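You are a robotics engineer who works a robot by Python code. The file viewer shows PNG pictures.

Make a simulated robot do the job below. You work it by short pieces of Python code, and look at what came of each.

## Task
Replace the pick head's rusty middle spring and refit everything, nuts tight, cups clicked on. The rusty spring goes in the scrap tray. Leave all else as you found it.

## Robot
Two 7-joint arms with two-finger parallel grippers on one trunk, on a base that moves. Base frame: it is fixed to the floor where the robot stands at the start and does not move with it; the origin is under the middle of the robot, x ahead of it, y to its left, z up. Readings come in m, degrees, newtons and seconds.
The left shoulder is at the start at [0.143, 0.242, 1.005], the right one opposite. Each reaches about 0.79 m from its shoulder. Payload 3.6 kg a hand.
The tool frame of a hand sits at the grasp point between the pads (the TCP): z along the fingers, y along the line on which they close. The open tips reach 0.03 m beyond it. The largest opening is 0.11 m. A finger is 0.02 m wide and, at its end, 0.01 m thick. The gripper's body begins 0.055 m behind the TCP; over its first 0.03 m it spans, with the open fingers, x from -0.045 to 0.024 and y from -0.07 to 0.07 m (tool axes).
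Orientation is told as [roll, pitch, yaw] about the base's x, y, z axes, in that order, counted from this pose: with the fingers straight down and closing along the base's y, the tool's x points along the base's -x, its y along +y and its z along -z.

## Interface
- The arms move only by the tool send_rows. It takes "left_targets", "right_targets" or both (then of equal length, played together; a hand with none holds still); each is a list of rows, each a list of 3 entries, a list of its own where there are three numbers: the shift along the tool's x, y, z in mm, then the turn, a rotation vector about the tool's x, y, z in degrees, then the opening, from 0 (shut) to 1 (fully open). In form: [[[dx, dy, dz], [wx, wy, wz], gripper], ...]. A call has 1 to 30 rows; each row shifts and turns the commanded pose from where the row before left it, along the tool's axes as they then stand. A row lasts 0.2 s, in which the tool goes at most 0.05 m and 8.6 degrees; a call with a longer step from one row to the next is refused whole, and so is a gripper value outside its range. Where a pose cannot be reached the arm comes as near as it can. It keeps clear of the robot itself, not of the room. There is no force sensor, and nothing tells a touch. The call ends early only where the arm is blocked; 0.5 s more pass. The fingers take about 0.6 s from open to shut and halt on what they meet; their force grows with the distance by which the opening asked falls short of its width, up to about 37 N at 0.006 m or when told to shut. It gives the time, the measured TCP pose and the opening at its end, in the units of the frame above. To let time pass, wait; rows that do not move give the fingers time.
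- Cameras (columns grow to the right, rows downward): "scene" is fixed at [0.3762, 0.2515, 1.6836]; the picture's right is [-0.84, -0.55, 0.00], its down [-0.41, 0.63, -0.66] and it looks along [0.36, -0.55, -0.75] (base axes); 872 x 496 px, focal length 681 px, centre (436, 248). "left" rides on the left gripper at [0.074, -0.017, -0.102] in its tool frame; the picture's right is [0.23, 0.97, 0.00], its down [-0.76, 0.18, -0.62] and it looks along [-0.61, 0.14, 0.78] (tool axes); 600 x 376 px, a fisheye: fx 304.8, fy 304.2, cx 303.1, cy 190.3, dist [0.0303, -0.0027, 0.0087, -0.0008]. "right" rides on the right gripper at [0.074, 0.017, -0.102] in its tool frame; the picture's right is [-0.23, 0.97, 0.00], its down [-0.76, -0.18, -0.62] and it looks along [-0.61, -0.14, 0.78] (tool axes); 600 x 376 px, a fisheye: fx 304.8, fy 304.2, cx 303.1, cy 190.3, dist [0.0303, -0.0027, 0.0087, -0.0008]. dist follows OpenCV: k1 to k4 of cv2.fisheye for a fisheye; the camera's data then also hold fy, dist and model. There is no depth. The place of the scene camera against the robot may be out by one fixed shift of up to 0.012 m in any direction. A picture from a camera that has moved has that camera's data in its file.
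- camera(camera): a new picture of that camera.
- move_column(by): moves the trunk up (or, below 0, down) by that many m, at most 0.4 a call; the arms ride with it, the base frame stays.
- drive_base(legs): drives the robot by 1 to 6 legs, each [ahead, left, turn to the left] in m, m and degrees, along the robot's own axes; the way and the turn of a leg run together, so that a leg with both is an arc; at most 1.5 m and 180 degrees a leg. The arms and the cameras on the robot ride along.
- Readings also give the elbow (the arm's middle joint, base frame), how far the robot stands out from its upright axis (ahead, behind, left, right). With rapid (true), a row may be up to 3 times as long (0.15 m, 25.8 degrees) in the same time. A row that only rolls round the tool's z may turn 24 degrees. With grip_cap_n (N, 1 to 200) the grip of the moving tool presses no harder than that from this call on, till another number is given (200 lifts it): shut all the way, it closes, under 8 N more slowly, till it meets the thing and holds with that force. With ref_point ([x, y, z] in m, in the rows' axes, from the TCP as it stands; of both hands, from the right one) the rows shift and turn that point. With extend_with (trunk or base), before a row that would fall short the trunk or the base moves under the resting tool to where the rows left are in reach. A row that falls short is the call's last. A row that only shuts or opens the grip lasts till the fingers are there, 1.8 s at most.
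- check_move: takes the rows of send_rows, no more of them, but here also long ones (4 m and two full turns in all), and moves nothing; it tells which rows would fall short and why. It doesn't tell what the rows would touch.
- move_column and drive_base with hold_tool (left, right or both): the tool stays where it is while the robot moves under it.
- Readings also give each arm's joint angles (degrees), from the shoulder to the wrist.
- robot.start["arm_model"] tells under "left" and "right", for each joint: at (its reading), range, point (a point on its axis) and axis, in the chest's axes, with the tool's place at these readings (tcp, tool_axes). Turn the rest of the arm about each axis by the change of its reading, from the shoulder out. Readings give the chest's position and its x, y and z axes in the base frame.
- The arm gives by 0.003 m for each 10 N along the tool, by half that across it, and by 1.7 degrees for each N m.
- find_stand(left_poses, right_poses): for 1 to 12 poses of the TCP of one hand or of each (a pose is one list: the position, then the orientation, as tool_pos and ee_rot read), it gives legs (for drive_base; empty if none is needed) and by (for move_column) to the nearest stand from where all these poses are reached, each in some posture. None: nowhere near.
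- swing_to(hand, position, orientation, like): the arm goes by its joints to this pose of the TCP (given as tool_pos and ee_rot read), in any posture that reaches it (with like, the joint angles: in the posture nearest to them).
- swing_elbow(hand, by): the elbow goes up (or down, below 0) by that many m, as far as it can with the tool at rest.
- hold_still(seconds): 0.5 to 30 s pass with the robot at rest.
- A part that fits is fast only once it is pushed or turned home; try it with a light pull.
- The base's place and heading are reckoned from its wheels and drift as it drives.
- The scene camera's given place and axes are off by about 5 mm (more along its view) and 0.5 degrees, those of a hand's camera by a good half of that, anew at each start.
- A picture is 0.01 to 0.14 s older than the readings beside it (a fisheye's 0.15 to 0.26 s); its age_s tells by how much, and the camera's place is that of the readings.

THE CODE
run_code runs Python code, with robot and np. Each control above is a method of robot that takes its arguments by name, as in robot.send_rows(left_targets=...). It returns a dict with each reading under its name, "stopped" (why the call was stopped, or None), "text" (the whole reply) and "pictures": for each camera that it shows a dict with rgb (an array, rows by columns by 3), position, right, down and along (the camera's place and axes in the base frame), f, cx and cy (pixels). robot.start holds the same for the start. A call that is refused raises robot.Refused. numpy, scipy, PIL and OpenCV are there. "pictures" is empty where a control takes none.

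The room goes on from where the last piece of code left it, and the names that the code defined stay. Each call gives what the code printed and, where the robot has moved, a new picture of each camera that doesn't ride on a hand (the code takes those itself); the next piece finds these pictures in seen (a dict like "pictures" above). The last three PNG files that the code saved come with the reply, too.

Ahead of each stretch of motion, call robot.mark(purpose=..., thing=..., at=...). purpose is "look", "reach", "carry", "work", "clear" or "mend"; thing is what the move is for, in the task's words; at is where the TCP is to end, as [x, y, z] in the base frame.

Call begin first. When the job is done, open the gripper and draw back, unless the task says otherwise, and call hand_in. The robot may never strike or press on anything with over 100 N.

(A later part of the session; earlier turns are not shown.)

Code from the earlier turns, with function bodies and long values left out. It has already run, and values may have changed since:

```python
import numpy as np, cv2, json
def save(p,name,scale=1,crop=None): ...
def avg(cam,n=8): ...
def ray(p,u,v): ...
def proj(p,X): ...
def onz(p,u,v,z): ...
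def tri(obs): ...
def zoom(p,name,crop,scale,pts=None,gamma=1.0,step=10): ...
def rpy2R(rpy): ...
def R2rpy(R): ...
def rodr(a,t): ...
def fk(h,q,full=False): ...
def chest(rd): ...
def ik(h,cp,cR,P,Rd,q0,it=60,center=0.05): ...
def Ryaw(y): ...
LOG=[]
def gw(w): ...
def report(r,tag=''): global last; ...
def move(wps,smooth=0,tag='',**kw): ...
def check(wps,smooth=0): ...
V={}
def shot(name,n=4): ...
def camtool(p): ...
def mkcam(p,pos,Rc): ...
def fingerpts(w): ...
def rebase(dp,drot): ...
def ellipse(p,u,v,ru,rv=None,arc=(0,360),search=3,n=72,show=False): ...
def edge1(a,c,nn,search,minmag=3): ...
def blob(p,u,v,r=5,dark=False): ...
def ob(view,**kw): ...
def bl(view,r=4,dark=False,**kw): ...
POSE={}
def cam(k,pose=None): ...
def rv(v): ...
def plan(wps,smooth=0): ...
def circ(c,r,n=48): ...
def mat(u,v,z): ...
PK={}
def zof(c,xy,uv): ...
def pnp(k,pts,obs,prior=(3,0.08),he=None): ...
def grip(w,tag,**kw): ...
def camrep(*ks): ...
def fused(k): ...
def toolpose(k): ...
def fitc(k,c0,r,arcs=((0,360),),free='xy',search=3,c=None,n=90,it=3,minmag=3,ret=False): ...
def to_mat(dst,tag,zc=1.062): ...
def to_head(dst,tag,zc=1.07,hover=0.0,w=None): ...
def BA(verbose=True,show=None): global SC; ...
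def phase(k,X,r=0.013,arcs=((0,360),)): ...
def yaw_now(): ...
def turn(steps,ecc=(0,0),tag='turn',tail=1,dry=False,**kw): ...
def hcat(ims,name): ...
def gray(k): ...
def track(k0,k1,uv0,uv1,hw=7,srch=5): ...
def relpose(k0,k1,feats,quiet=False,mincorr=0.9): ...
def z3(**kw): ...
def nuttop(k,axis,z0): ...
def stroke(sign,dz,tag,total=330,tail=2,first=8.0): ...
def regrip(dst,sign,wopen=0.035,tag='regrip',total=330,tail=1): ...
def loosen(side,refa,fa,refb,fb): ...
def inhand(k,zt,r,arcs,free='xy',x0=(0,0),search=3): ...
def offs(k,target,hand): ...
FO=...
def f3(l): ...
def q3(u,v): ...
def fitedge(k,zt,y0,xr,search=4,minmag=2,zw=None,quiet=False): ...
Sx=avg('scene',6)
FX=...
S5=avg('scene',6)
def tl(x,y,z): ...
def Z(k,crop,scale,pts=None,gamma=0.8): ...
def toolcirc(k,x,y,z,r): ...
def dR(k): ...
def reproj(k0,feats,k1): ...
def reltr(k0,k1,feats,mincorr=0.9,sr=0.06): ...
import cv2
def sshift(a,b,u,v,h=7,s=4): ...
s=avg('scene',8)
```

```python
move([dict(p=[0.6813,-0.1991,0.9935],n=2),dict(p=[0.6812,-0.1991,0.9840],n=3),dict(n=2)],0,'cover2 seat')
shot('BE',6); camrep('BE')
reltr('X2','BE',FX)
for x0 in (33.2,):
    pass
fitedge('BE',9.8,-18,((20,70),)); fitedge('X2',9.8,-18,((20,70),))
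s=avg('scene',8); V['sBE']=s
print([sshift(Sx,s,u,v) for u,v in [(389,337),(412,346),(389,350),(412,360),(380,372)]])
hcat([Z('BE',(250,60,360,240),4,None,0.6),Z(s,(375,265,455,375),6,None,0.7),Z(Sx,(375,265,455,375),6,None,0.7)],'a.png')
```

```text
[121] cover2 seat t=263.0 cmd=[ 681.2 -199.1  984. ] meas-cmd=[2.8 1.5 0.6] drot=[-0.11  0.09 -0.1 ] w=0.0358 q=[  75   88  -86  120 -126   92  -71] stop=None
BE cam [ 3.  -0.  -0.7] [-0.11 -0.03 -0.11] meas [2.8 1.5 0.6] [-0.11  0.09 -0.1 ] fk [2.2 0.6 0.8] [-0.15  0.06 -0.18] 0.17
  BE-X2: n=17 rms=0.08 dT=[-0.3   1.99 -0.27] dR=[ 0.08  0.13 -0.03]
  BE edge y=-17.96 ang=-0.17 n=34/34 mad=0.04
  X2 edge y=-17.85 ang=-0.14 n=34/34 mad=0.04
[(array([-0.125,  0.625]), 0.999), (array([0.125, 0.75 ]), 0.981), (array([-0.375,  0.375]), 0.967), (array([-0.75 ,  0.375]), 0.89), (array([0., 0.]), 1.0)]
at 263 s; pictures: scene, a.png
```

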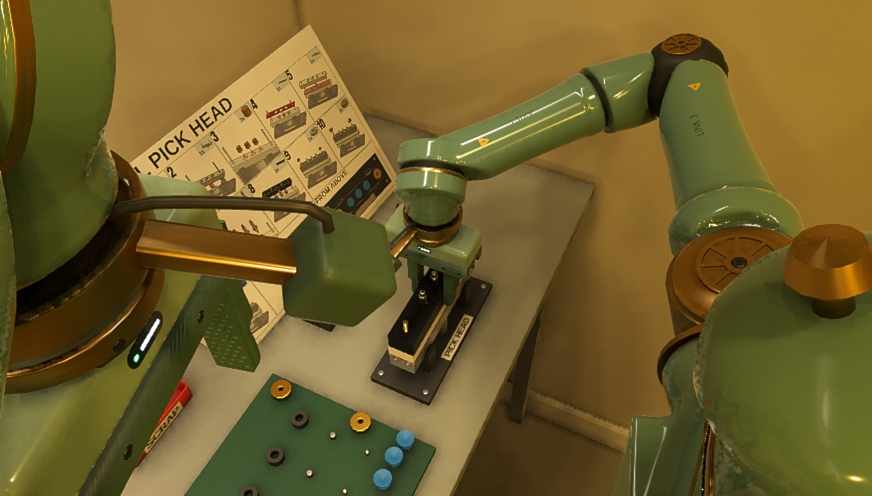

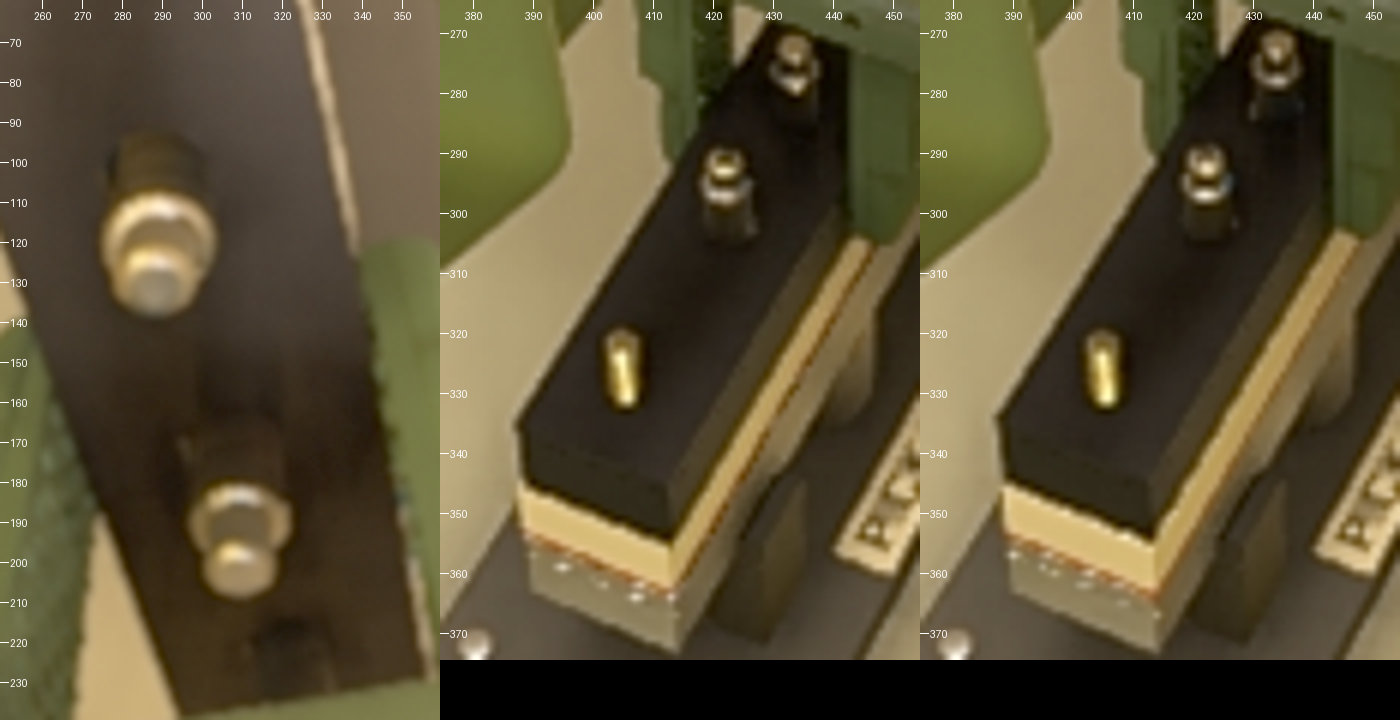

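```python
for k in ['N','N1','N2','N3','O','O1','O2','O3','U','U2','U3','W','W2','W3']:
    l=LOG[V[k]['log']]; print(k,l['tag'],(l['cp']*1000).round(1),(toolpose(k)[0]*1000).round(1),V[k]['w'],k in POSE,dR(k))
for n in ['FN','FO','FU','FW','FM','FE2','FE4','FRa','FRb']: print(n,[tuple(np.round(f,3)) for f in np.array(globals()[n]).tolist()][:30].__len__())
hcat([Z(k,(260,70,350,190),4,None,0.7) for k in ['N','N1','N2','N3']],'a.png')
hcat([Z(k,(260,70,350,190),4,None,0.7) for k in ['O','O1','O2','O3']],'b.png')
hcat([Z(k,(260,70,350,190),4,None,0.7) for k in ['U','U2','U3','W3']],'c.png')
```

```text
N washL hover [ 673.  -118.5 1014. ] [ 673.7 -116.8 1013.9] 0.029 True [ 0.16 -0.05  0.09]
N1 washL pre [ 673.2 -119.9 1004.8] [ 674.7 -118.3 1008.5] 0.0292 True [ 0.18 -0.06  0.29]
N2 washL grip [ 673.2 -119.9 1004.8] [ 674.4 -118.5 1006.8] 0.0187 True [ 0.16 -0.07  0.28]
N3 washL lift [ 673.2 -119.9 1030.8] [ 674.  -119.3 1031.8] 0.0183 False [ 0.14 -0.1   0.11]
O pegA hover [591.8  78.8 936. ] [593.9  79.  935. ] 0.0183 True [ 0.09 -0.09  0.17]
O1 pegA near [591.7  79.5 913. ] [593.2  79.9 912.6] 0.0183 True [0.07 0.01 0.08]
O2 pegA on [592.2  79.4 905.5] [593.3  79.5 906. ] 0.0183 True [ 0.01 -0.01  0.05]
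O3 release washL [592.2  79.4 905.5] [593.5  79.9 904.7] 0.0285 False [ 0.22 -0.09  0.2 ]
U washR hover [ 693.3 -281.1 1014.2] [ 696.3 -280.2 1012.6] 0.0289 False [-0.06  0.08 -0.23]
U2 washR grip [ 691.5 -281.3 1006.2] [ 694.  -281.1 1005.3] 0.0184 True [-0.1   0.12 -0.18]
U3 washR lift [ 691.5 -281.3 1034.2] [ 692.9 -280.4 1034.5] 0.018 False [-0.01  0.05 -0.18]
W pegB near [586.5 125.5 912.5] [588.2 124.8 911.6] 0.018 True [ 0.    0.02 -0.07]
W2 pegB on [586.2 126.5 905.3] [588.  126.  905.5] 0.018 True [ 0.01 -0.12 -0.01]
W3 release washR [586.2 126.5 905.3] [587.5 127.8 905.4] 0.0286 False [-0.05 -0.02 -0.18]
FN 11
FO 10
FU 8
FW 9
FM 15
FE2 25
FE4 29
FRa 24
FRb 19
at 263 s; pictures: a.png, b.png, c.png
```

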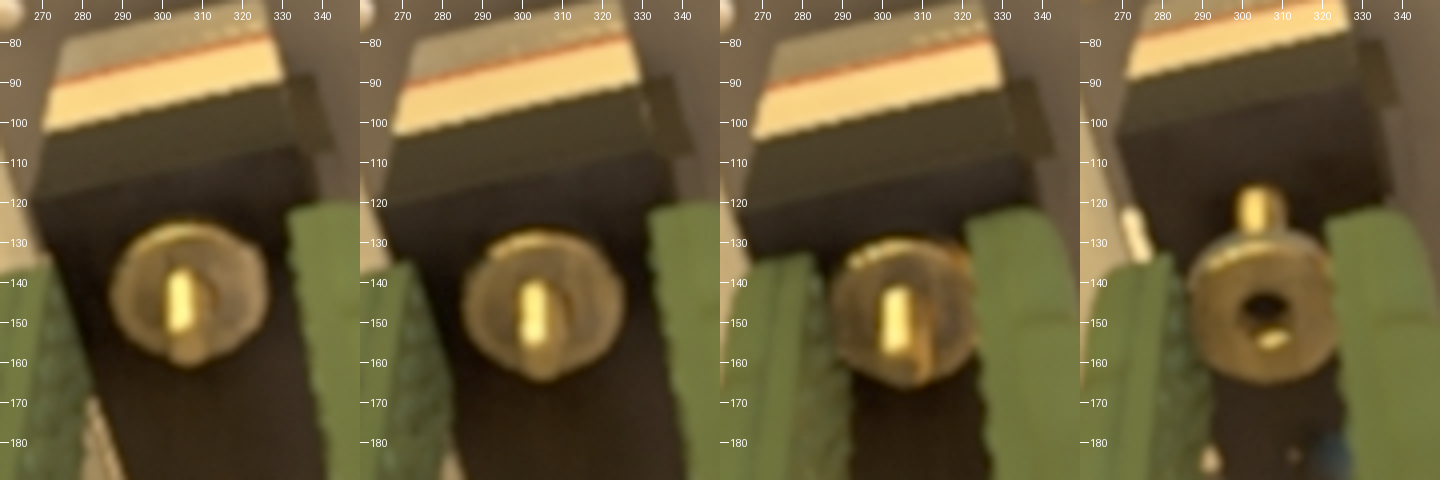

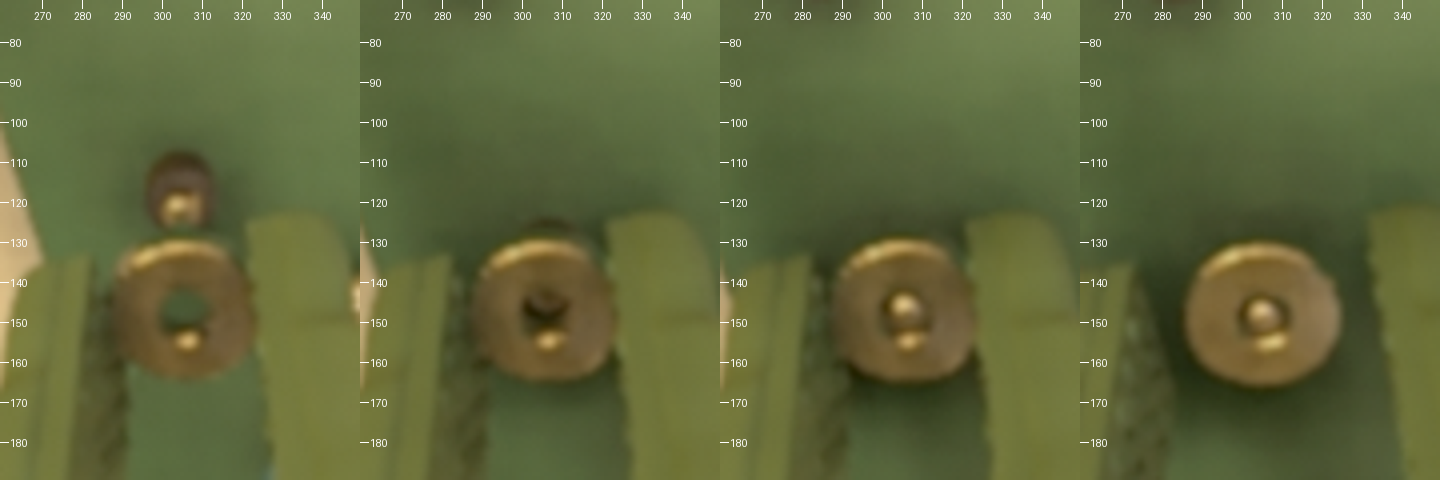

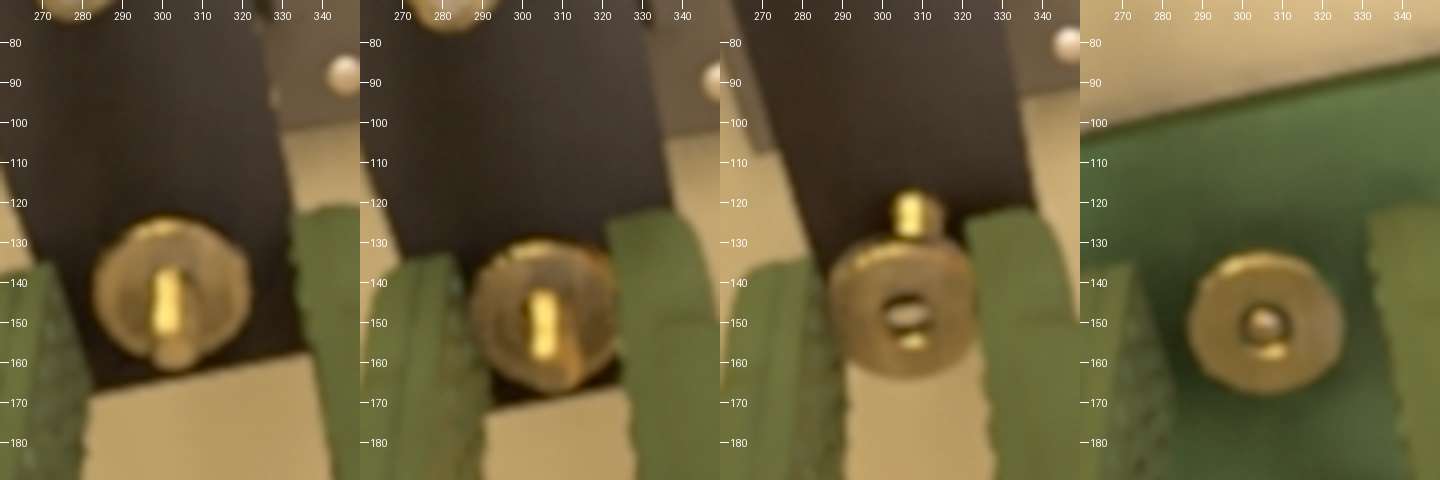

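```python
robot.mark(purpose='clear',thing='cover',at=[0.674,-0.119,1.036])
move([dict(w=0.048,n=1),dict(d=[0,0,0.015],n=1),dict(p=[0.6815,-0.198,1.034],n=1),dict(p=[0.678,-0.165,1.04],w=0.029,n=1),dict(p=[0.673,-0.1195,1.034],n=2),dict(n=2)],1,'cover2 release')
shot('BF',8); camrep('BF')
f=fitc('BF',[0.674,-0.1185,0.9937],0.003,((90,270),),'xy',search=4)
hcat([Z('BF',(265,70,345,170),8,f['uv'],0.7)],'a.png')
Z('BF',(100,0,500,260),3,None,0.7).save('b.png')
```

```text
[122] cover2 release t=265.8 cmd=[ 673.  -119.5 1034. ] meas-cmd=[ 2.9 -0.1 -1.7] drot=[-0.11  0.09 -0.2 ] w=0.0288 q=[  85   78  -85  126 -128  105  -62] stop=None
BF cam [ 3.9 -0.5 -2.5] [ 0.01 -0.14 -0.11] meas [ 2.9 -0.1 -1.7] [-0.11  0.09 -0.2 ] fk [ 2.1 -2.2 -1.2] [-0.05 -0.05 -0.27] 0.17
  BF circle W=[ 674.4 -116.2  993.7] r=3.00 tool=[ 3.25 -1.19 38.28] n=45/45 mad=0.29
at 266 s; pictures: scene, a.png, b.png
```

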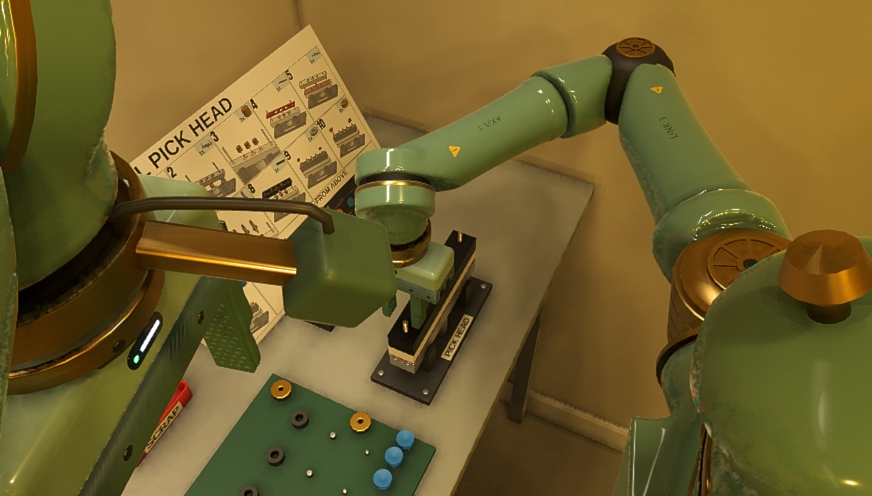

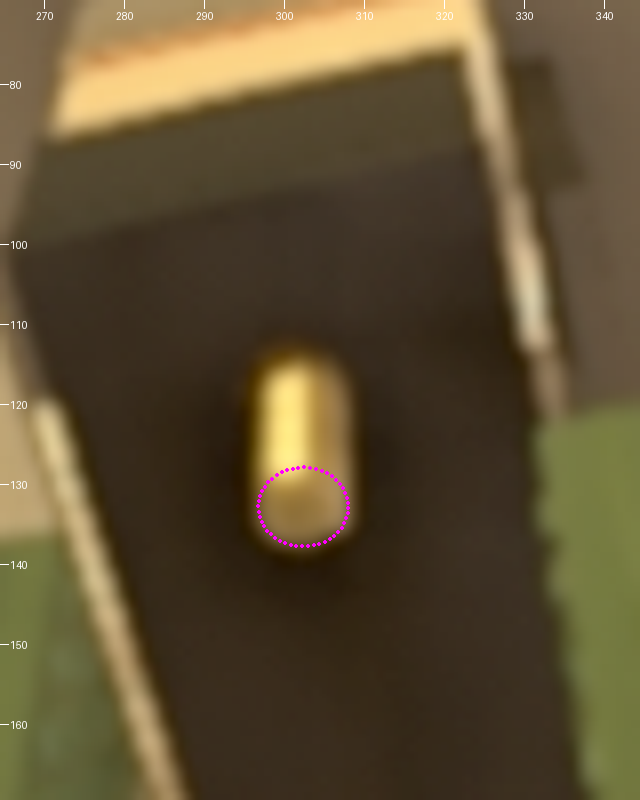

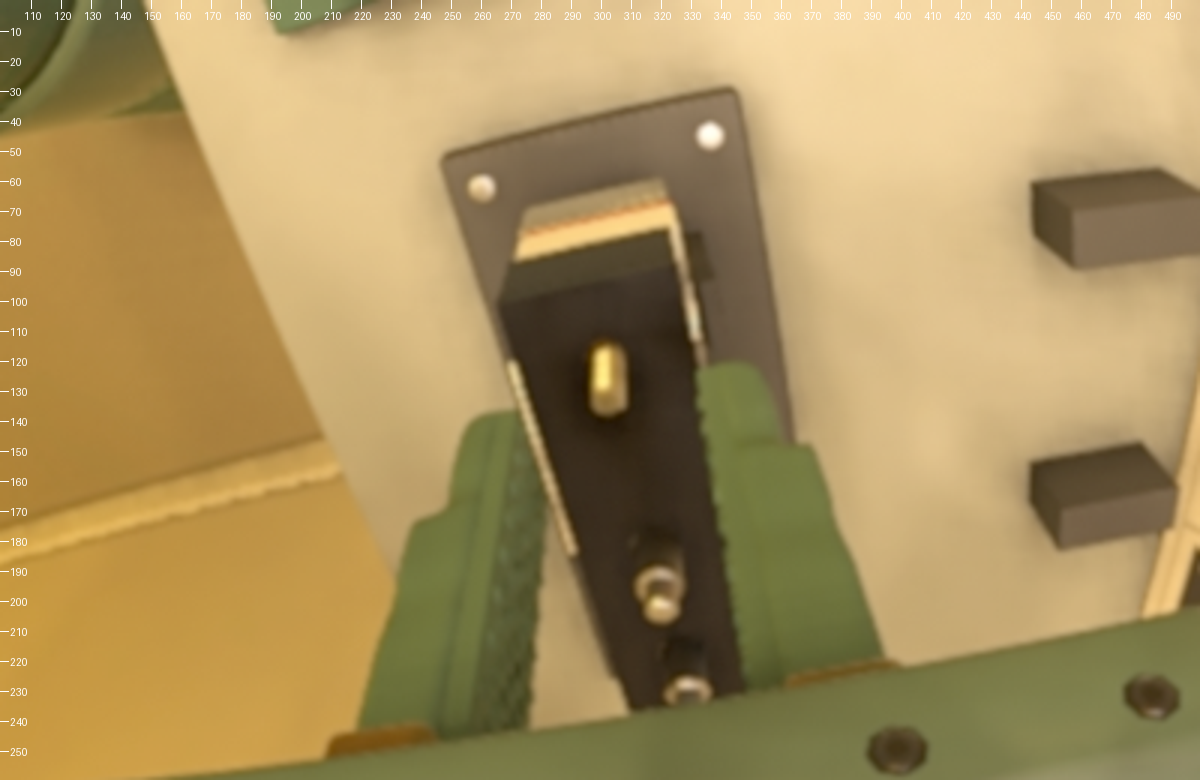

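```python
robot.mark(purpose='reach',thing='left washer',at=[0.5935,0.0798,0.9055])
p=PK['washL']
move([dict(p=[0.655,-0.06,1.025],v=36),dict(p=[0.605,0.05,0.97],v=42),dict(p=p+[0,0,0.03],n=2),dict(p=p+[0,0,0.009],n=2),dict(n=2)],1,'washL2 hover')
shot('BG',8); camrep('BG')
FO2=FO
relpose('O2','BG',FO); 
f=fitc('BG',[0.5936,0.0799,0.8785],0.01025,((60,300),),'xy',search=4)
f3_=fitc('O3',[0.5936,0.0799,0.8785],0.01025,((60,300),),'xy',search=4)
hcat([Z('BG',(265,100,345,180),8,f['uv'],0.7)],'a.png')
Z('O2',(0,0,600,376),2,[f[:2] for f in FO],0.7).save('b.png')
```

```text
[123] washL2 hover t=268.5 cmd=[592.2  79.4 914.5] meas-cmd=[ 3.9  1.1 -0.7] drot=[-0.11  0.09 -0.1 ] w=0.0288 q=[  70   39  -92  119 -148  102  -26] stop=None
BG cam [ 3.7 -0.  -1.7] [-0.12 -0.04 -0.17] meas [ 3.9  1.1 -0.7] [-0.11  0.09 -0.1 ] fk [ 2.  -0.6 -1. ] [-0.02 -0.07 -0.09] 0.169
  BG vs O2: n=5/10 rms=0.65 T=[592.85  80.6  917.01] T-cmd=[0.61 1.19 2.51] sd=[0.18 0.5  0.38]
  BG circle W=[590.6  76.8 878.5] r=10.25 tool=[-2.66 -2.6  38.59] n=60/60 mad=0.14
  O3 circle W=[592.7  80.2 878.5] r=10.25 tool=[ 0.37 -0.78 26.21] n=60/60 mad=0.28
at 269 s; pictures: scene, a.png, b.png
```

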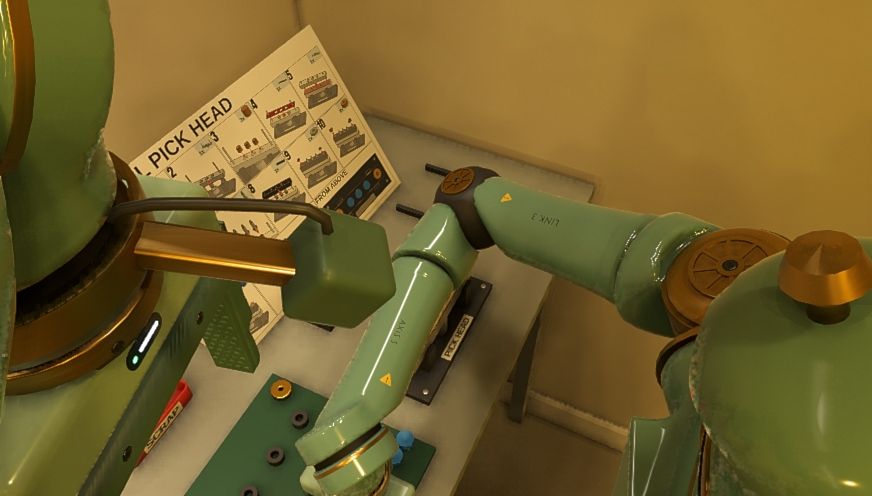

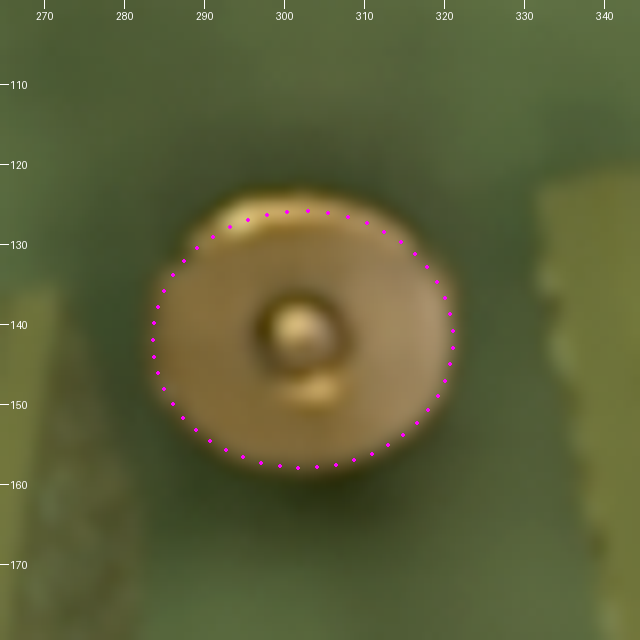

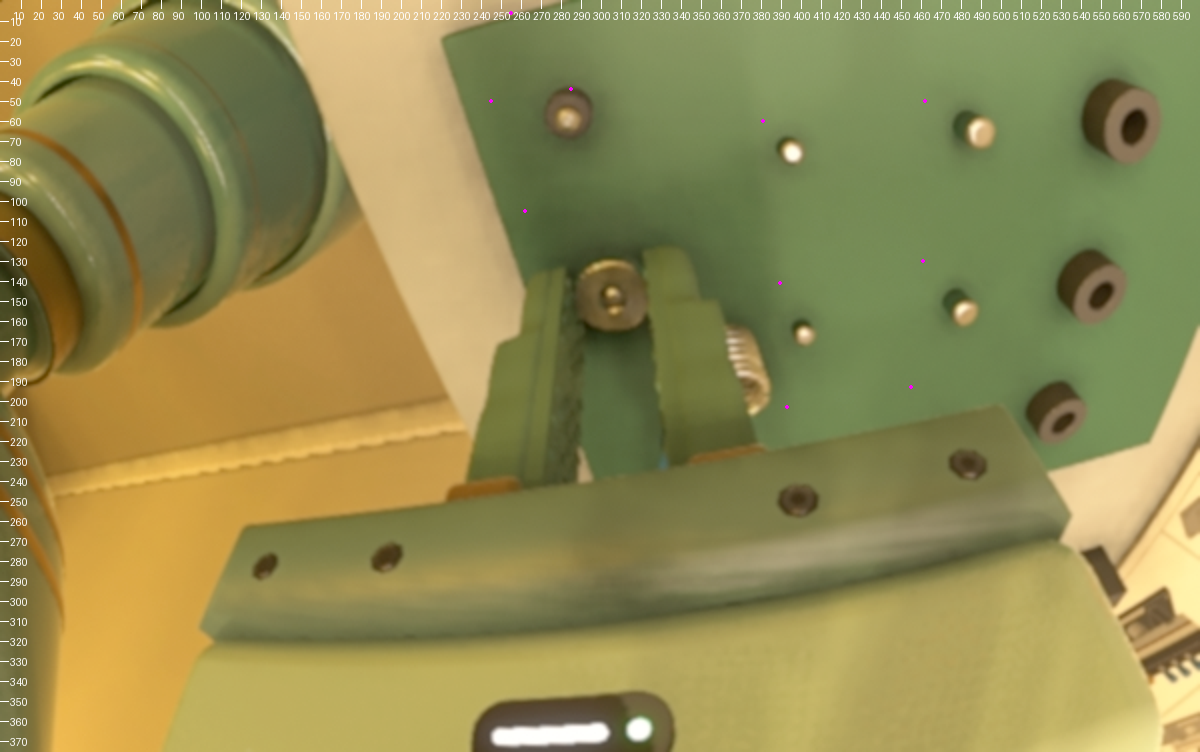

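```python
FO2=reproj('O',FO,'O2')
relpose('O2','O3',FO2); relpose('O2','BG',FO2)
for k in ['O3','BG']: f=fitc(k,[0.5936,0.0799,0.8785],0.01025,((60,300),),'xy',search=4)
for k in ['O2','N2','U2','W2']: inhand(k,27.2,0.01025,((130,230),),'x',(0,0))
```

```text
O3 vs O2: n=9/10 rms=0.30 T=[593.86  79.9  905.53] T-cmd=[1.63 0.5  0.03] sd=[0.12 0.1  0.16]
  BG vs O2: n=8/10 rms=1.22 T=[595.25  77.74 910.86] T-cmd=[ 3.02 -1.67 -3.64] sd=[0.14 0.17 0.23]
  O3 circle W=[593.   79.4 878.5] r=10.25 tool=[-0.24 -0.86 27.04] n=60/60 mad=0.22
  BG circle W=[593.2  80.8 878.5] r=10.25 tool=[ 1.61 -1.84 32.47] n=60/60 mad=0.26
  O2 circle W=[593.6  79.5 878.8] r=10.25 tool=[-0.04  0.31 27.2 ] n=25/25 mad=0.22
  N2 circle W=[ 674.5 -118.5  979.6] r=10.25 tool=[-0.    0.04 27.2 ] n=24/25 mad=0.33
  U2 circle W=[ 694.7 -281.2  978.1] r=10.25 tool=[-0.09  0.73 27.2 ] n=18/25 mad=0.83
  W2 circle W=[588.  126.  878.3] r=10.25 tool=[ 0.01 -0.08 27.2 ] n=25/25 mad=0.31
at 269 s; pictures: none, as the robot has not moved
```

```python
FO2=[(395,75,0.873),(489,65,.8755),(401,166,.873),(481,155,.8755),(567,60,0.8785),(550,147,.8785),(530,211,.8785),(222,20,.866),(574,220,.866),(243,85,.866),(545,50,0.872)]
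relpose('O2','O3',FO2); relpose('O2','BG',FO2); print(dR('BG'))
for k in ['O3','BG']: f=fitc(k,[0.5936,0.0799,0.8785],0.01025,((60,300),),'xy',search=4)
```

```text
O3 vs O2: n=11/11 rms=0.07 T=[593.74  79.74 905.27] T-cmd=[ 1.5   0.34 -0.23] sd=[0.06 0.08 0.12]
  BG vs O2: n=10/11 rms=0.07 T=[595.16  79.82 912.58] T-cmd=[ 2.92  0.42 -1.92] sd=[0.07 0.09 0.13]
[-0.18  0.   -0.19]
  O3 circle W=[592.9  79.6 878.5] r=10.25 tool=[-0.02 -0.83 26.77] n=60/60 mad=0.23
  BG circle W=[593.   79.7 878.5] r=10.25 tool=[ 0.28 -2.15 34.08] n=60/60 mad=0.17
at 269 s; pictures: none, as the robot has not moved
```

```python
move([dict(p=[0.5902,0.0794,0.9068],n=2),dict(n=1)],0,'washL2 pre')
grip(0.012,'washL2 grip')
shot('BH',6); relpose('O2','BH',FO2)
zt=(toolpose('BH')[0][2]-0.8785)*1000; print(zt)
f=inhand('BH',zt,0.01025,((130,230),),'x',(0,0))
hcat([Z('BH',(275,115,335,180),8,f['uv'],0.7),Z('O2',(275,115,335,180),8,None,0.7)],'a.png')
```

```text
[124] washL2 pre t=269.3 cmd=[590.2  79.4 906.8] meas-cmd=[ 1.1  0.7 -1.7] drot=[-0.11  0.09 -0.2 ] w=0.0288 q=[  69   38  -92  119 -148  101  -25] stop=None
[125] washL2 grip t=269.9 cmd=[590.2  79.4 906.8] meas-cmd=[ 2.3  0.5 -3.1] drot=[-0.1  -0.01 -0.2 ] w=0.0183 q=[  69   38  -92  119 -149  101  -25] stop=None
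   shift in tool axes mm [-0.35  1.17  1.4 ] cam [-1.64  1.   -1.4 ]
  BH vs O2: n=10/11 rms=0.08 T=[592.53  79.65 904.82] T-cmd=[ 2.33  0.25 -1.98] sd=[0.07 0.08 0.13]
26.324938276705566
  BH circle W=[594.   79.6 878.5] r=10.25 tool=[-0.18  1.48 26.33] n=16/25 mad=0.81
at 270 s; pictures: scene, a.png
```

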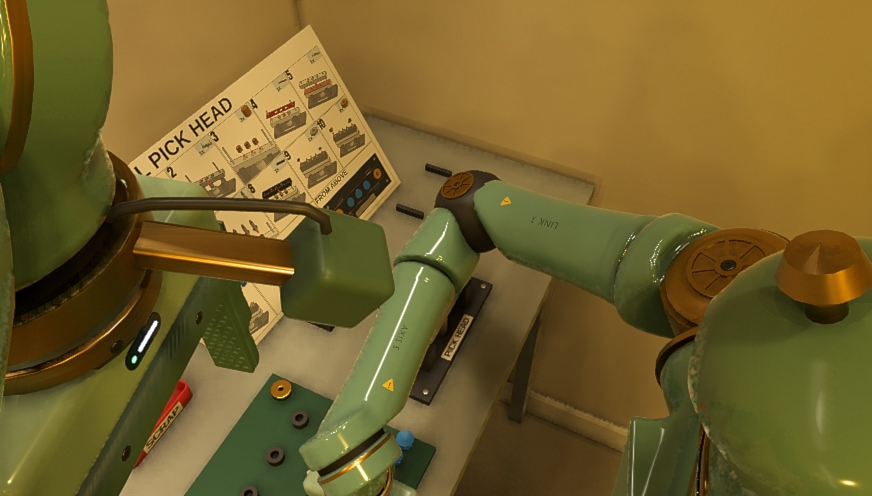

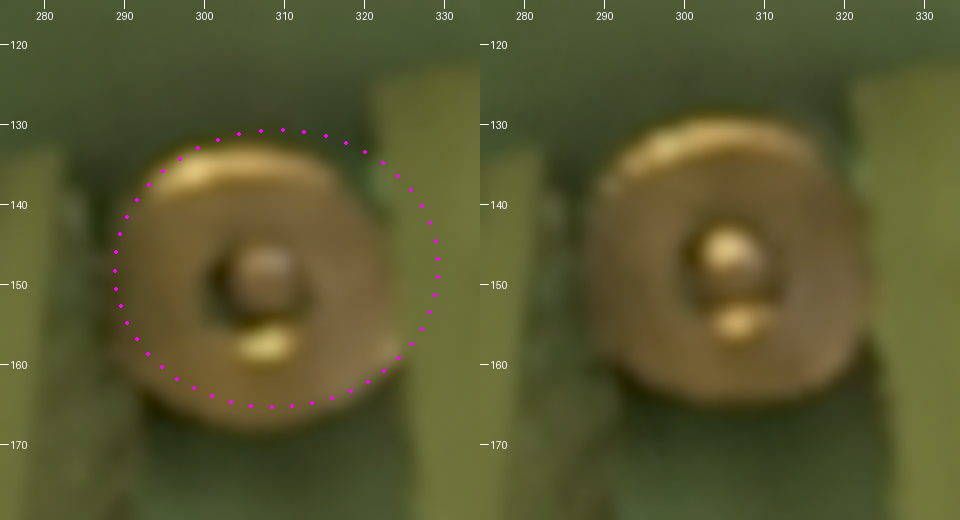

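```python
robot.mark(purpose='carry',thing='left washer',at=[0.674,-0.118,1.006])
move([dict(d=[0,0,0.010],n=1),dict(d=[0,0,0.03],n=1),dict(p=[0.615,0.02,1.01],v=40),dict(p=[0.662,-0.09,1.045],v=40),dict(p=[0.6715,-0.1175,1.04],n=1),dict(p=[0.6715,-0.1175,1.0315],n=1),dict(n=2)],1,'washL2 over')
shot('BI',8); camrep('BI')
FBF=[(260,62,0.8726),(336,45,0.8726),(248,52,0.871),(344,30,0.871),(272,85,0.951),(323,74,0.951),(320,61,0.915),(298,72,0.935),(298,82,0.951),(445,60,0.892),(458,88,0.866),(486,56,0.892),(444,154,0.892),(453,181,0.866),(480,148,0.892),(193,9,0.866),(301,115,0.975)]
relpose('BF','BI',FBF)
f=inhand('BI',26.3,0.01025,((120,240),),'xy',(-1,0))
h=inhand('BI',26.3,0.0035,((0,360),),'xyr',(-1,0),search=2)
st=np.array([674.4,-116.2,993.7])/1000
pts=np.r_[f['uv'],proj(cam('BI'),circ(st,0.003)),proj(cam('BI'),circ(np.r_[st[:2],0.975],0.003))]
hcat([Z('BI',(275,100,335,180),8,pts,0.7),Z('BI',(275,100,335,180),8,None,0.7)],'a.png')
```

```text
[126] washL2 over t=272.8 cmd=[ 671.5 -117.5 1031.5] meas-cmd=[3.8 0.3 0.8] drot=[-0.1  -0.01 -0.2 ] w=0.0185 q=[  85   78  -85  126 -128  105  -62] stop=None
BI cam [ 5.3 -0.9  0.4] [-0.05 -0.04 -0.22] meas [3.8 0.3 0.8] [-0.1  -0.01 -0.2 ] fk [ 4.1 -0.8  1.2] [-0.06 -0.22 -0.17] 0.169
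  BI vs BF: n=16/17 rms=0.16 T=[ 676.6  -116.19 1030.41] T-cmd=[ 5.1   1.31 -1.09] sd=[0.14 0.15 0.24]
  BI circle W=[ 676.6 -117.6 1004.1] r=10.25 tool=[-1.38 -0.23 26.3 ] n=30/30 mad=0.15
  BI circle W=[ 676.4 -117.5 1004.1] r=3.15 tool=[-1.21 -0.37 26.3 ] n=83/90 mad=0.14
at 273 s; pictures: scene, a.png
```

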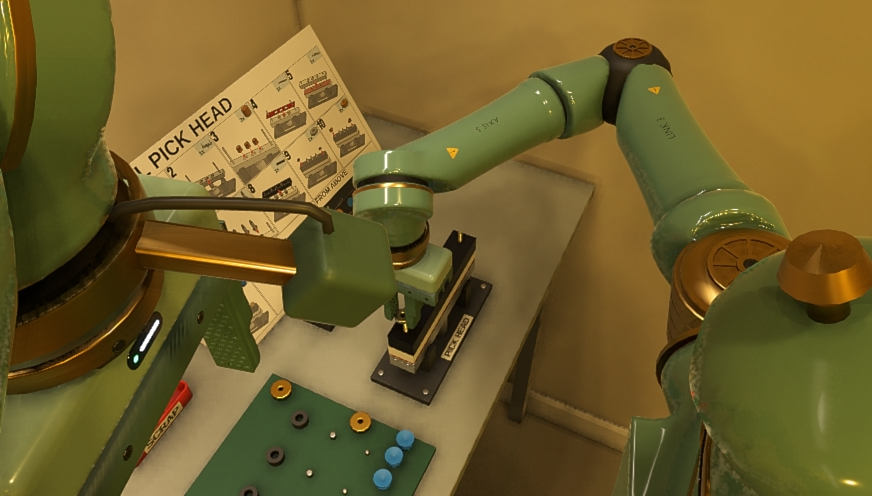

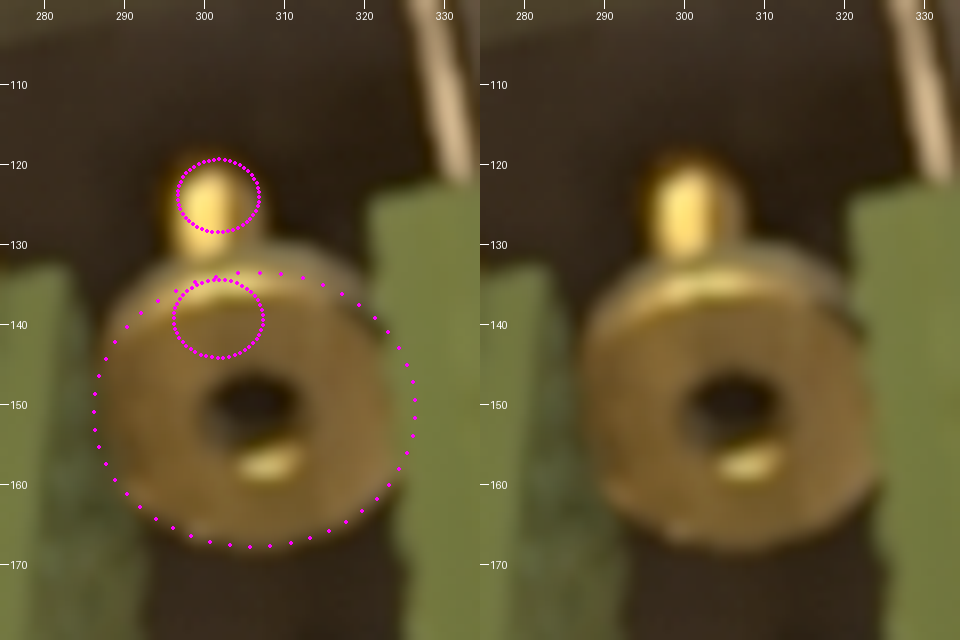

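```python
st_f=[(260,62,0.8726),(336,45,0.8726),(248,52,0.871),(344,30,0.871),(445,60,0.892),(458,88,0.866),(486,56,0.892),(444,154,0.892),(453,181,0.866),(480,148,0.892),(193,9,0.866)]
for k in ['N','N2','N3','BI']:
    d=reltr('BF',k,st_f); print('     BF z implied by',k,((toolpose(k)[0]-d)*1000).round(2),'fused BF',(fused('BF')[0]*1000).round(2))
for k in ['N','N1']:
    a=fitc(k,[0.6745,-0.118,0.979],0.01025,((60,300),),'xy',search=4)
    b=fitc(k,[0.6745,-0.118,0.9937],0.003,((100,260),),'xy',search=3)
    V['_'+k]=np.r_[a['uv'],b['uv']]
for k in ['U']:
    a=fitc(k,[0.6946,-0.2805,0.979],0.01025,((60,300),),'xy',search=4)
    b=fitc(k,[0.6946,-0.2805,0.9937],0.003,((100,260),),'xy',search=3)
    V['_'+k]=np.r_[a['uv'],b['uv']]
hcat([Z(k,(275,115,335,175),8,V.pop('_'+k),0.7) for k in ['N','N1','U']],'a.png')
```

```text
N-BF: n=11 rms=0.55 dT=[ -2.01   3.52 -17.89] dR=[ 0.2  -0.09  0.12]
     BF z implied by N [ 675.75 -120.37 1031.8 ] fused BF [ 675.9  -119.3  1031.98]
  N2-BF: n=10 rms=0.76 dT=[ -1.17   1.77 -24.44] dR=[ 0.19 -0.04  0.21]
     BF z implied by N2 [ 675.59 -120.31 1031.25] fused BF [ 675.9  -119.3  1031.98]
  N3-BF: n=10 rms=0.14 dT=[-1.35  1.04 -2.38] dR=[ 0.19 -0.03  0.23]
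     BF z implied by N3 [ 675.38 -120.34 1034.23] fused BF [ 675.9  -119.3  1031.98]
  BI-BF: n=10 rms=0.16 dT=[ 0.77  3.02 -1.49] dR=[ 0.02  0.03 -0.06]
     BF z implied by BI [ 675.83 -119.21 1031.9 ] fused BF [ 675.9  -119.3  1031.98]
  N circle W=[ 674.1 -118.3  979. ] r=10.25 tool=[-1.58  0.14 34.91] n=60/60 mad=0.16
  N circle W=[ 674.  -116.8  993.7] r=3.00 tool=[-0.04  0.27 20.21] n=34/40 mad=0.11
  N1 circle W=[ 674.3 -118.6  979. ] r=10.25 tool=[-0.28 -0.47 29.54] n=60/60 mad=0.18
  N1 circle W=[ 674.3 -116.9  993.7] r=3.00 tool=[ 1.45 -0.23 14.85] n=34/40 mad=0.06
  U circle W=[ 694.4 -280.9  979. ] r=10.25 tool=[-0.39 -1.91 33.58] n=60/60 mad=0.21
  U circle W=[ 694.7 -279.8  993.7] r=3.00 tool=[ 0.65 -1.5  18.88] n=40/40 mad=0.11
at 273 s; pictures: a.png
```

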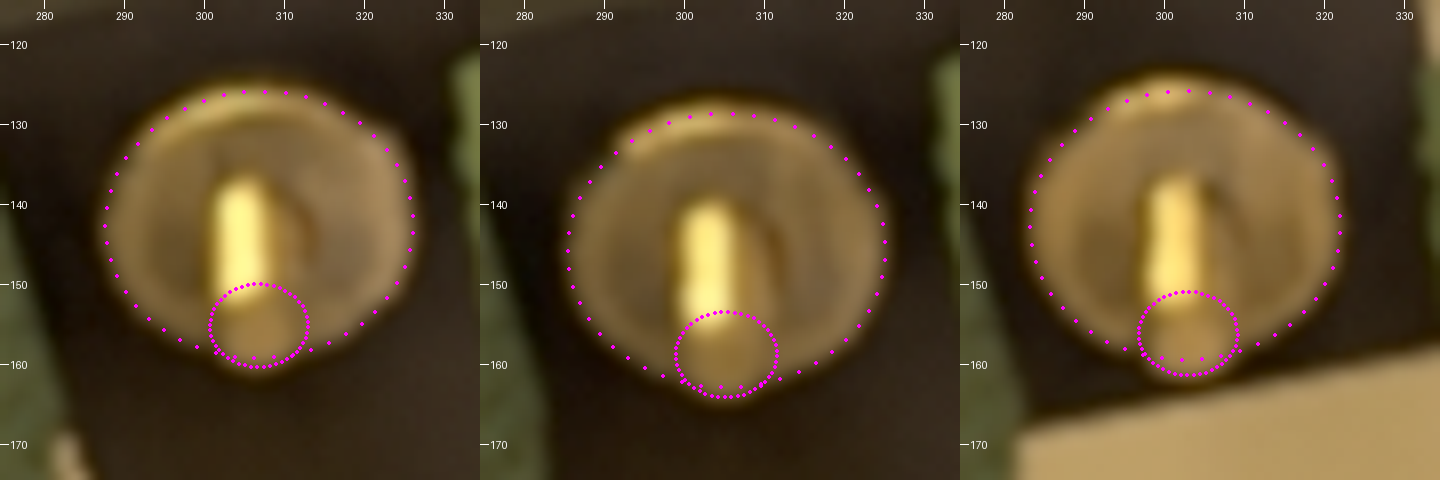

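```python
move([dict(p=[0.6695,-0.1173,1.0255],n=2),dict(n=2)],0,'washL2 align')
shot('BJ',8); camrep('BJ')
relpose('BF','BJ',FBF)
stL=np.array([674.5,-117.3,991.5])/1000
offs('BJ',stL,np.array([-1.3,-0.3,30.3])/1000)
pts=np.r_[proj(cam('BJ'),circ(stL,0.003)),proj(cam('BJ'),circ(np.r_[stL[:2],0.975],0.003))]
hcat([Z('BJ',(275,100,335,180),8,pts,0.7),Z('BJ',(275,100,335,180),8,None,0.7)],'a.png')
```

```text
[127] washL2 align t=273.9 cmd=[ 669.5 -117.3 1025.5] meas-cmd=[3.  0.8 0.7] drot=[-0.1  -0.01 -0.2 ] w=0.0185 q=[  84   78  -86  126 -129  104  -61] stop=None
BJ cam [ 4.2 -1.4  1. ] [-0.05 -0.1  -0.2 ] meas [3.  0.8 0.7] [-0.1  -0.01 -0.2 ] fk [ 1.8 -1.   1.4] [-0.05 -0.18 -0.08] 0.169
  BJ vs BF: n=16/17 rms=0.31 T=[ 672.97 -115.49 1025.43] T-cmd=[ 3.47  1.81 -0.07] sd=[0.14 0.16 0.27]
  target - held part (mm) [ 1.61 -0.45 -3.64]
at 274 s; pictures: scene, a.png
```

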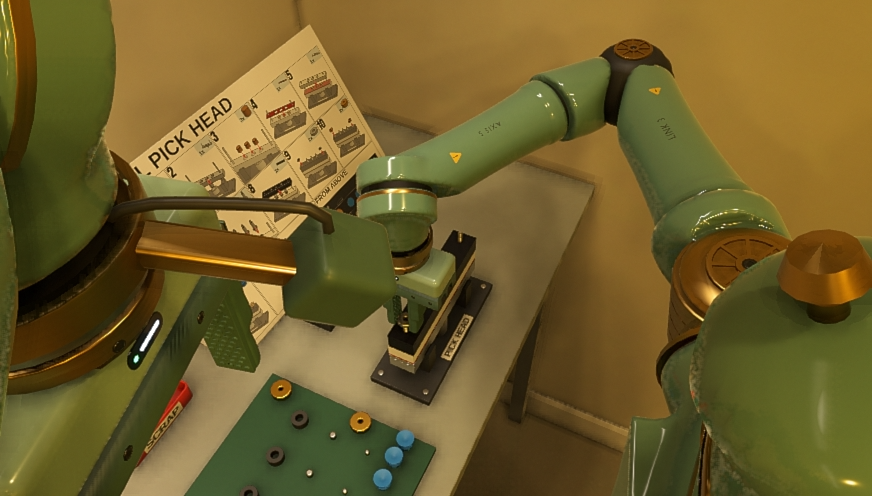

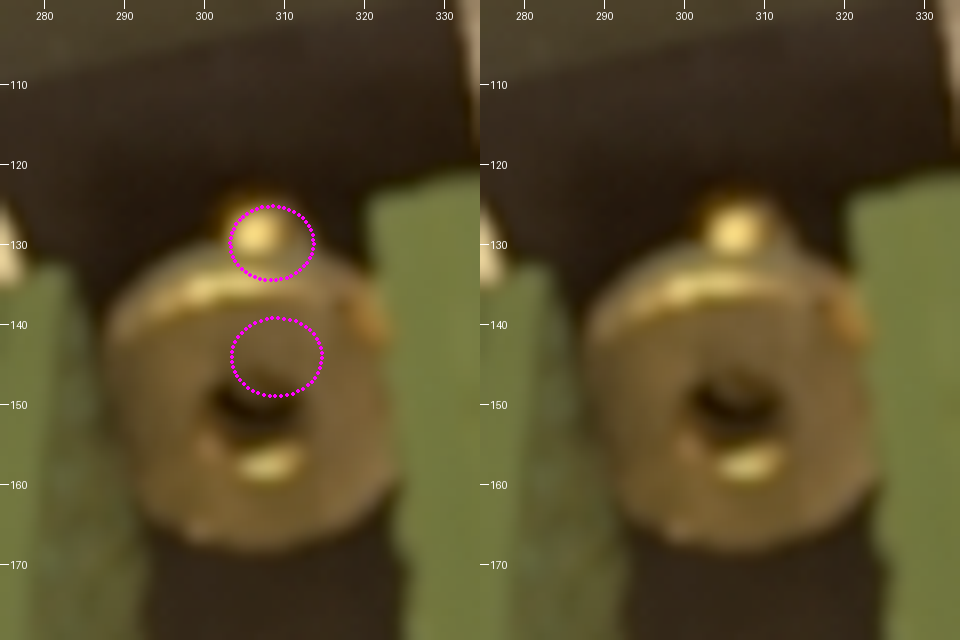

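```python
move([dict(p=[0.6706,-0.1176,1.0245],n=1),dict(n=2)],0,'washL2 align2')
shot('BK',8); camrep('BK')
relpose('BF','BK',FBF)
offs('BK',stL,np.array([-1.3,-0.3,30.3])/1000)
pts=np.r_[proj(cam('BK'),circ(stL,0.003)),proj(cam('BK'),circ(np.r_[stL[:2],0.975],0.003))]
hcat([Z('BK',(275,100,335,180),8,pts,0.7),Z('BK',(275,100,335,180),8,None,0.7)],'a.png')
```

```text
[128] washL2 align2 t=274.6 cmd=[ 670.6 -117.6 1024.5] meas-cmd=[1.7 1.2 0.3] drot=[-0.1  -0.01 -0.2 ] w=0.0185 q=[  84   78  -86  126 -129  104  -61] stop=None
BK cam [2.3 0.4 0.3] [-0.01 -0.11 -0.1 ] meas [1.7 1.2 0.3] [-0.1  -0.01 -0.2 ] fk [ 0.3 -0.4  0.8] [-0.09 -0.13 -0.17] 0.169
  BK vs BF: n=15/17 rms=0.32 T=[ 672.2  -115.13 1024.35] T-cmd=[ 1.6   2.47 -0.15] sd=[0.14 0.16 0.26]
  target - held part (mm) [ 2.33 -0.77 -2.55]
at 275 s; pictures: scene, a.png
```

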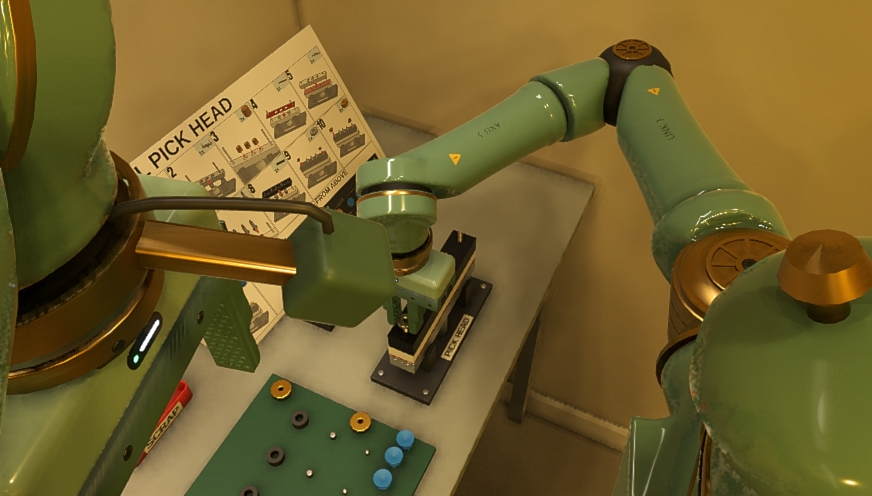

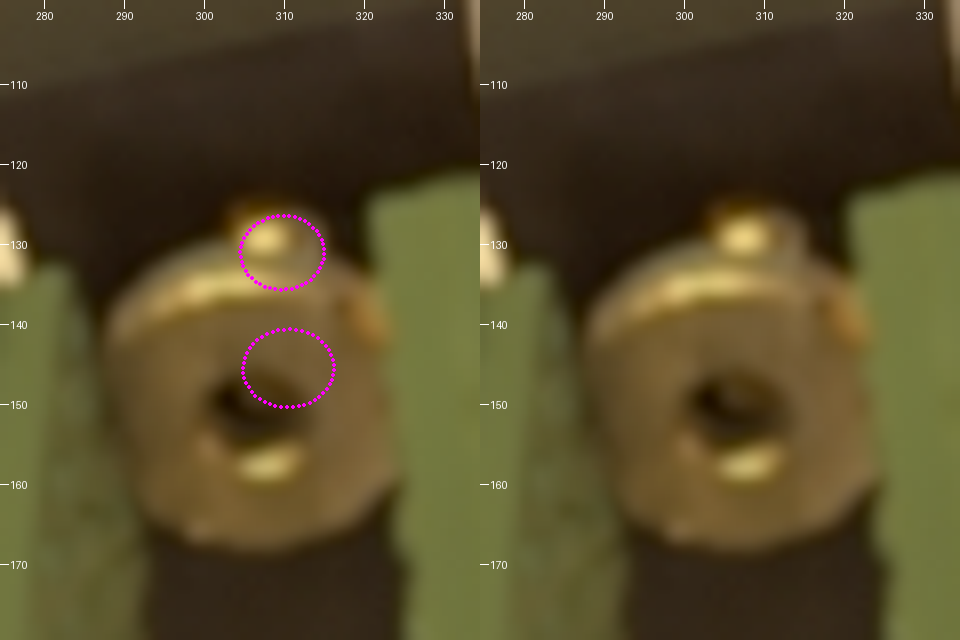

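```python
move([dict(p=[0.6726,-0.1182,1.0243],n=1),dict(n=2)],0,'washL2 align3')
shot('BL',8); camrep('BL')
relpose('BF','BL',FBF)
offs('BL',stL,np.array([-1.3,-0.3,30.3])/1000)
pts=np.r_[proj(cam('BL'),circ(stL,0.003)),proj(cam('BL'),circ(np.r_[stL[:2],0.975],0.003))]
hcat([Z('BL',(275,100,335,180),8,pts,0.7),Z('BL',(275,100,335,180),8,None,0.7)],'a.png')
```

```text
[129] washL2 align3 t=275.3 cmd=[ 672.6 -118.2 1024.3] meas-cmd=[ 1.3  1.7 -1. ] drot=[-0.1  -0.01 -0.2 ] w=0.0185 q=[  84   78  -86  126 -129  104  -61] stop=None
BL cam [ 3.  -0.6 -1.2] [-0.03 -0.18 -0.19] meas [ 1.3  1.7 -1. ] [-0.1  -0.01 -0.2 ] fk [ 0.9 -1.1  0.7] [-0.08 -0.12 -0.22] 0.168
  BL vs BF: n=16/17 rms=0.27 T=[ 674.63 -116.58 1023.61] T-cmd=[ 2.03  1.62 -0.69] sd=[0.14 0.15 0.26]
  target - held part (mm) [-0.05  0.63 -1.81]
at 275 s; pictures: scene, a.png
```

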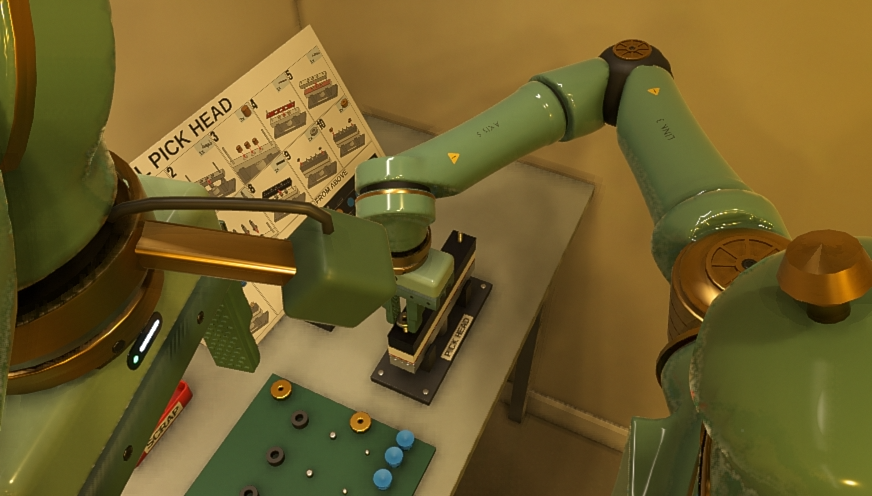

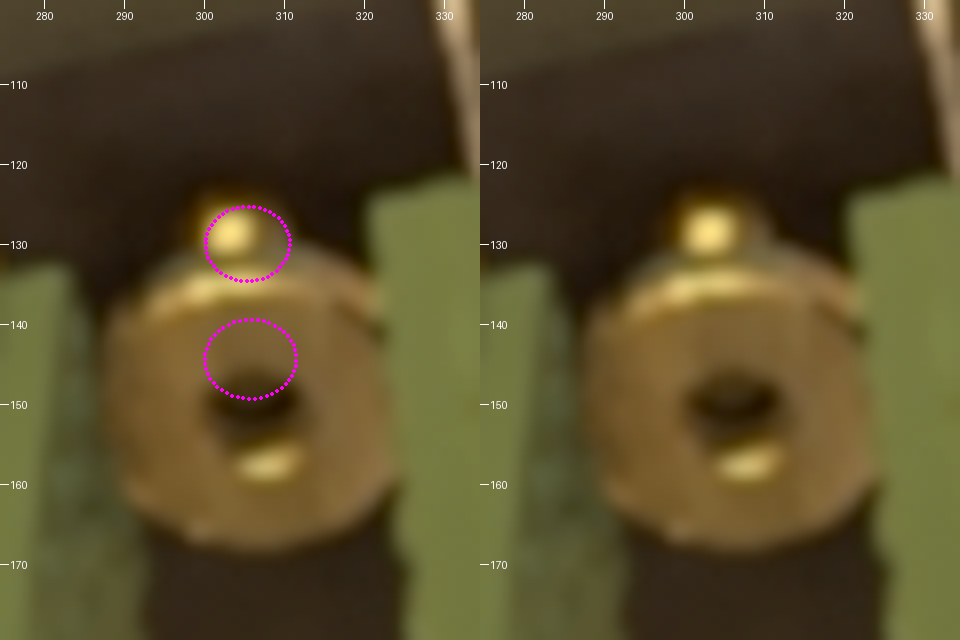

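```python
move([dict(p=[0.6726,-0.1178,1.0225],n=1),dict(p=[0.6726,-0.1178,1.0185],n=2),dict(n=2)],0,'washL2 on')
shot('BM',8); camrep('BM')
relpose('BF','BM',FBF)
offs('BM',stL,np.array([-1.3,-0.3,30.3])/1000)
hcat([Z('BM',(275,100,335,180),8,None,0.7)],'a.png')
```

```text
[130] washL2 on t=276.4 cmd=[ 672.6 -117.8 1018.5] meas-cmd=[ 2.4 -0.1 -0.3] drot=[-0.11  0.09 -0.2 ] w=0.0185 q=[  83   78  -86  126 -129  103  -61] stop=None
BM cam [ 3.1 -0.5 -1. ] [-0.08 -0.05 -0.17] meas [ 2.4 -0.1 -0.3] [-0.11  0.09 -0.2 ] fk [ 1.  -1.1  0.7] [-0.05 -0.17 -0.14] 0.168
  BM vs BF: n=15/17 rms=0.38 T=[ 674.42 -116.57 1017.97] T-cmd=[ 1.82  1.23 -0.53] sd=[0.15 0.15 0.27]
  target - held part (mm) [0.09 0.65 3.83]
at 276 s; pictures: scene, a.png
```

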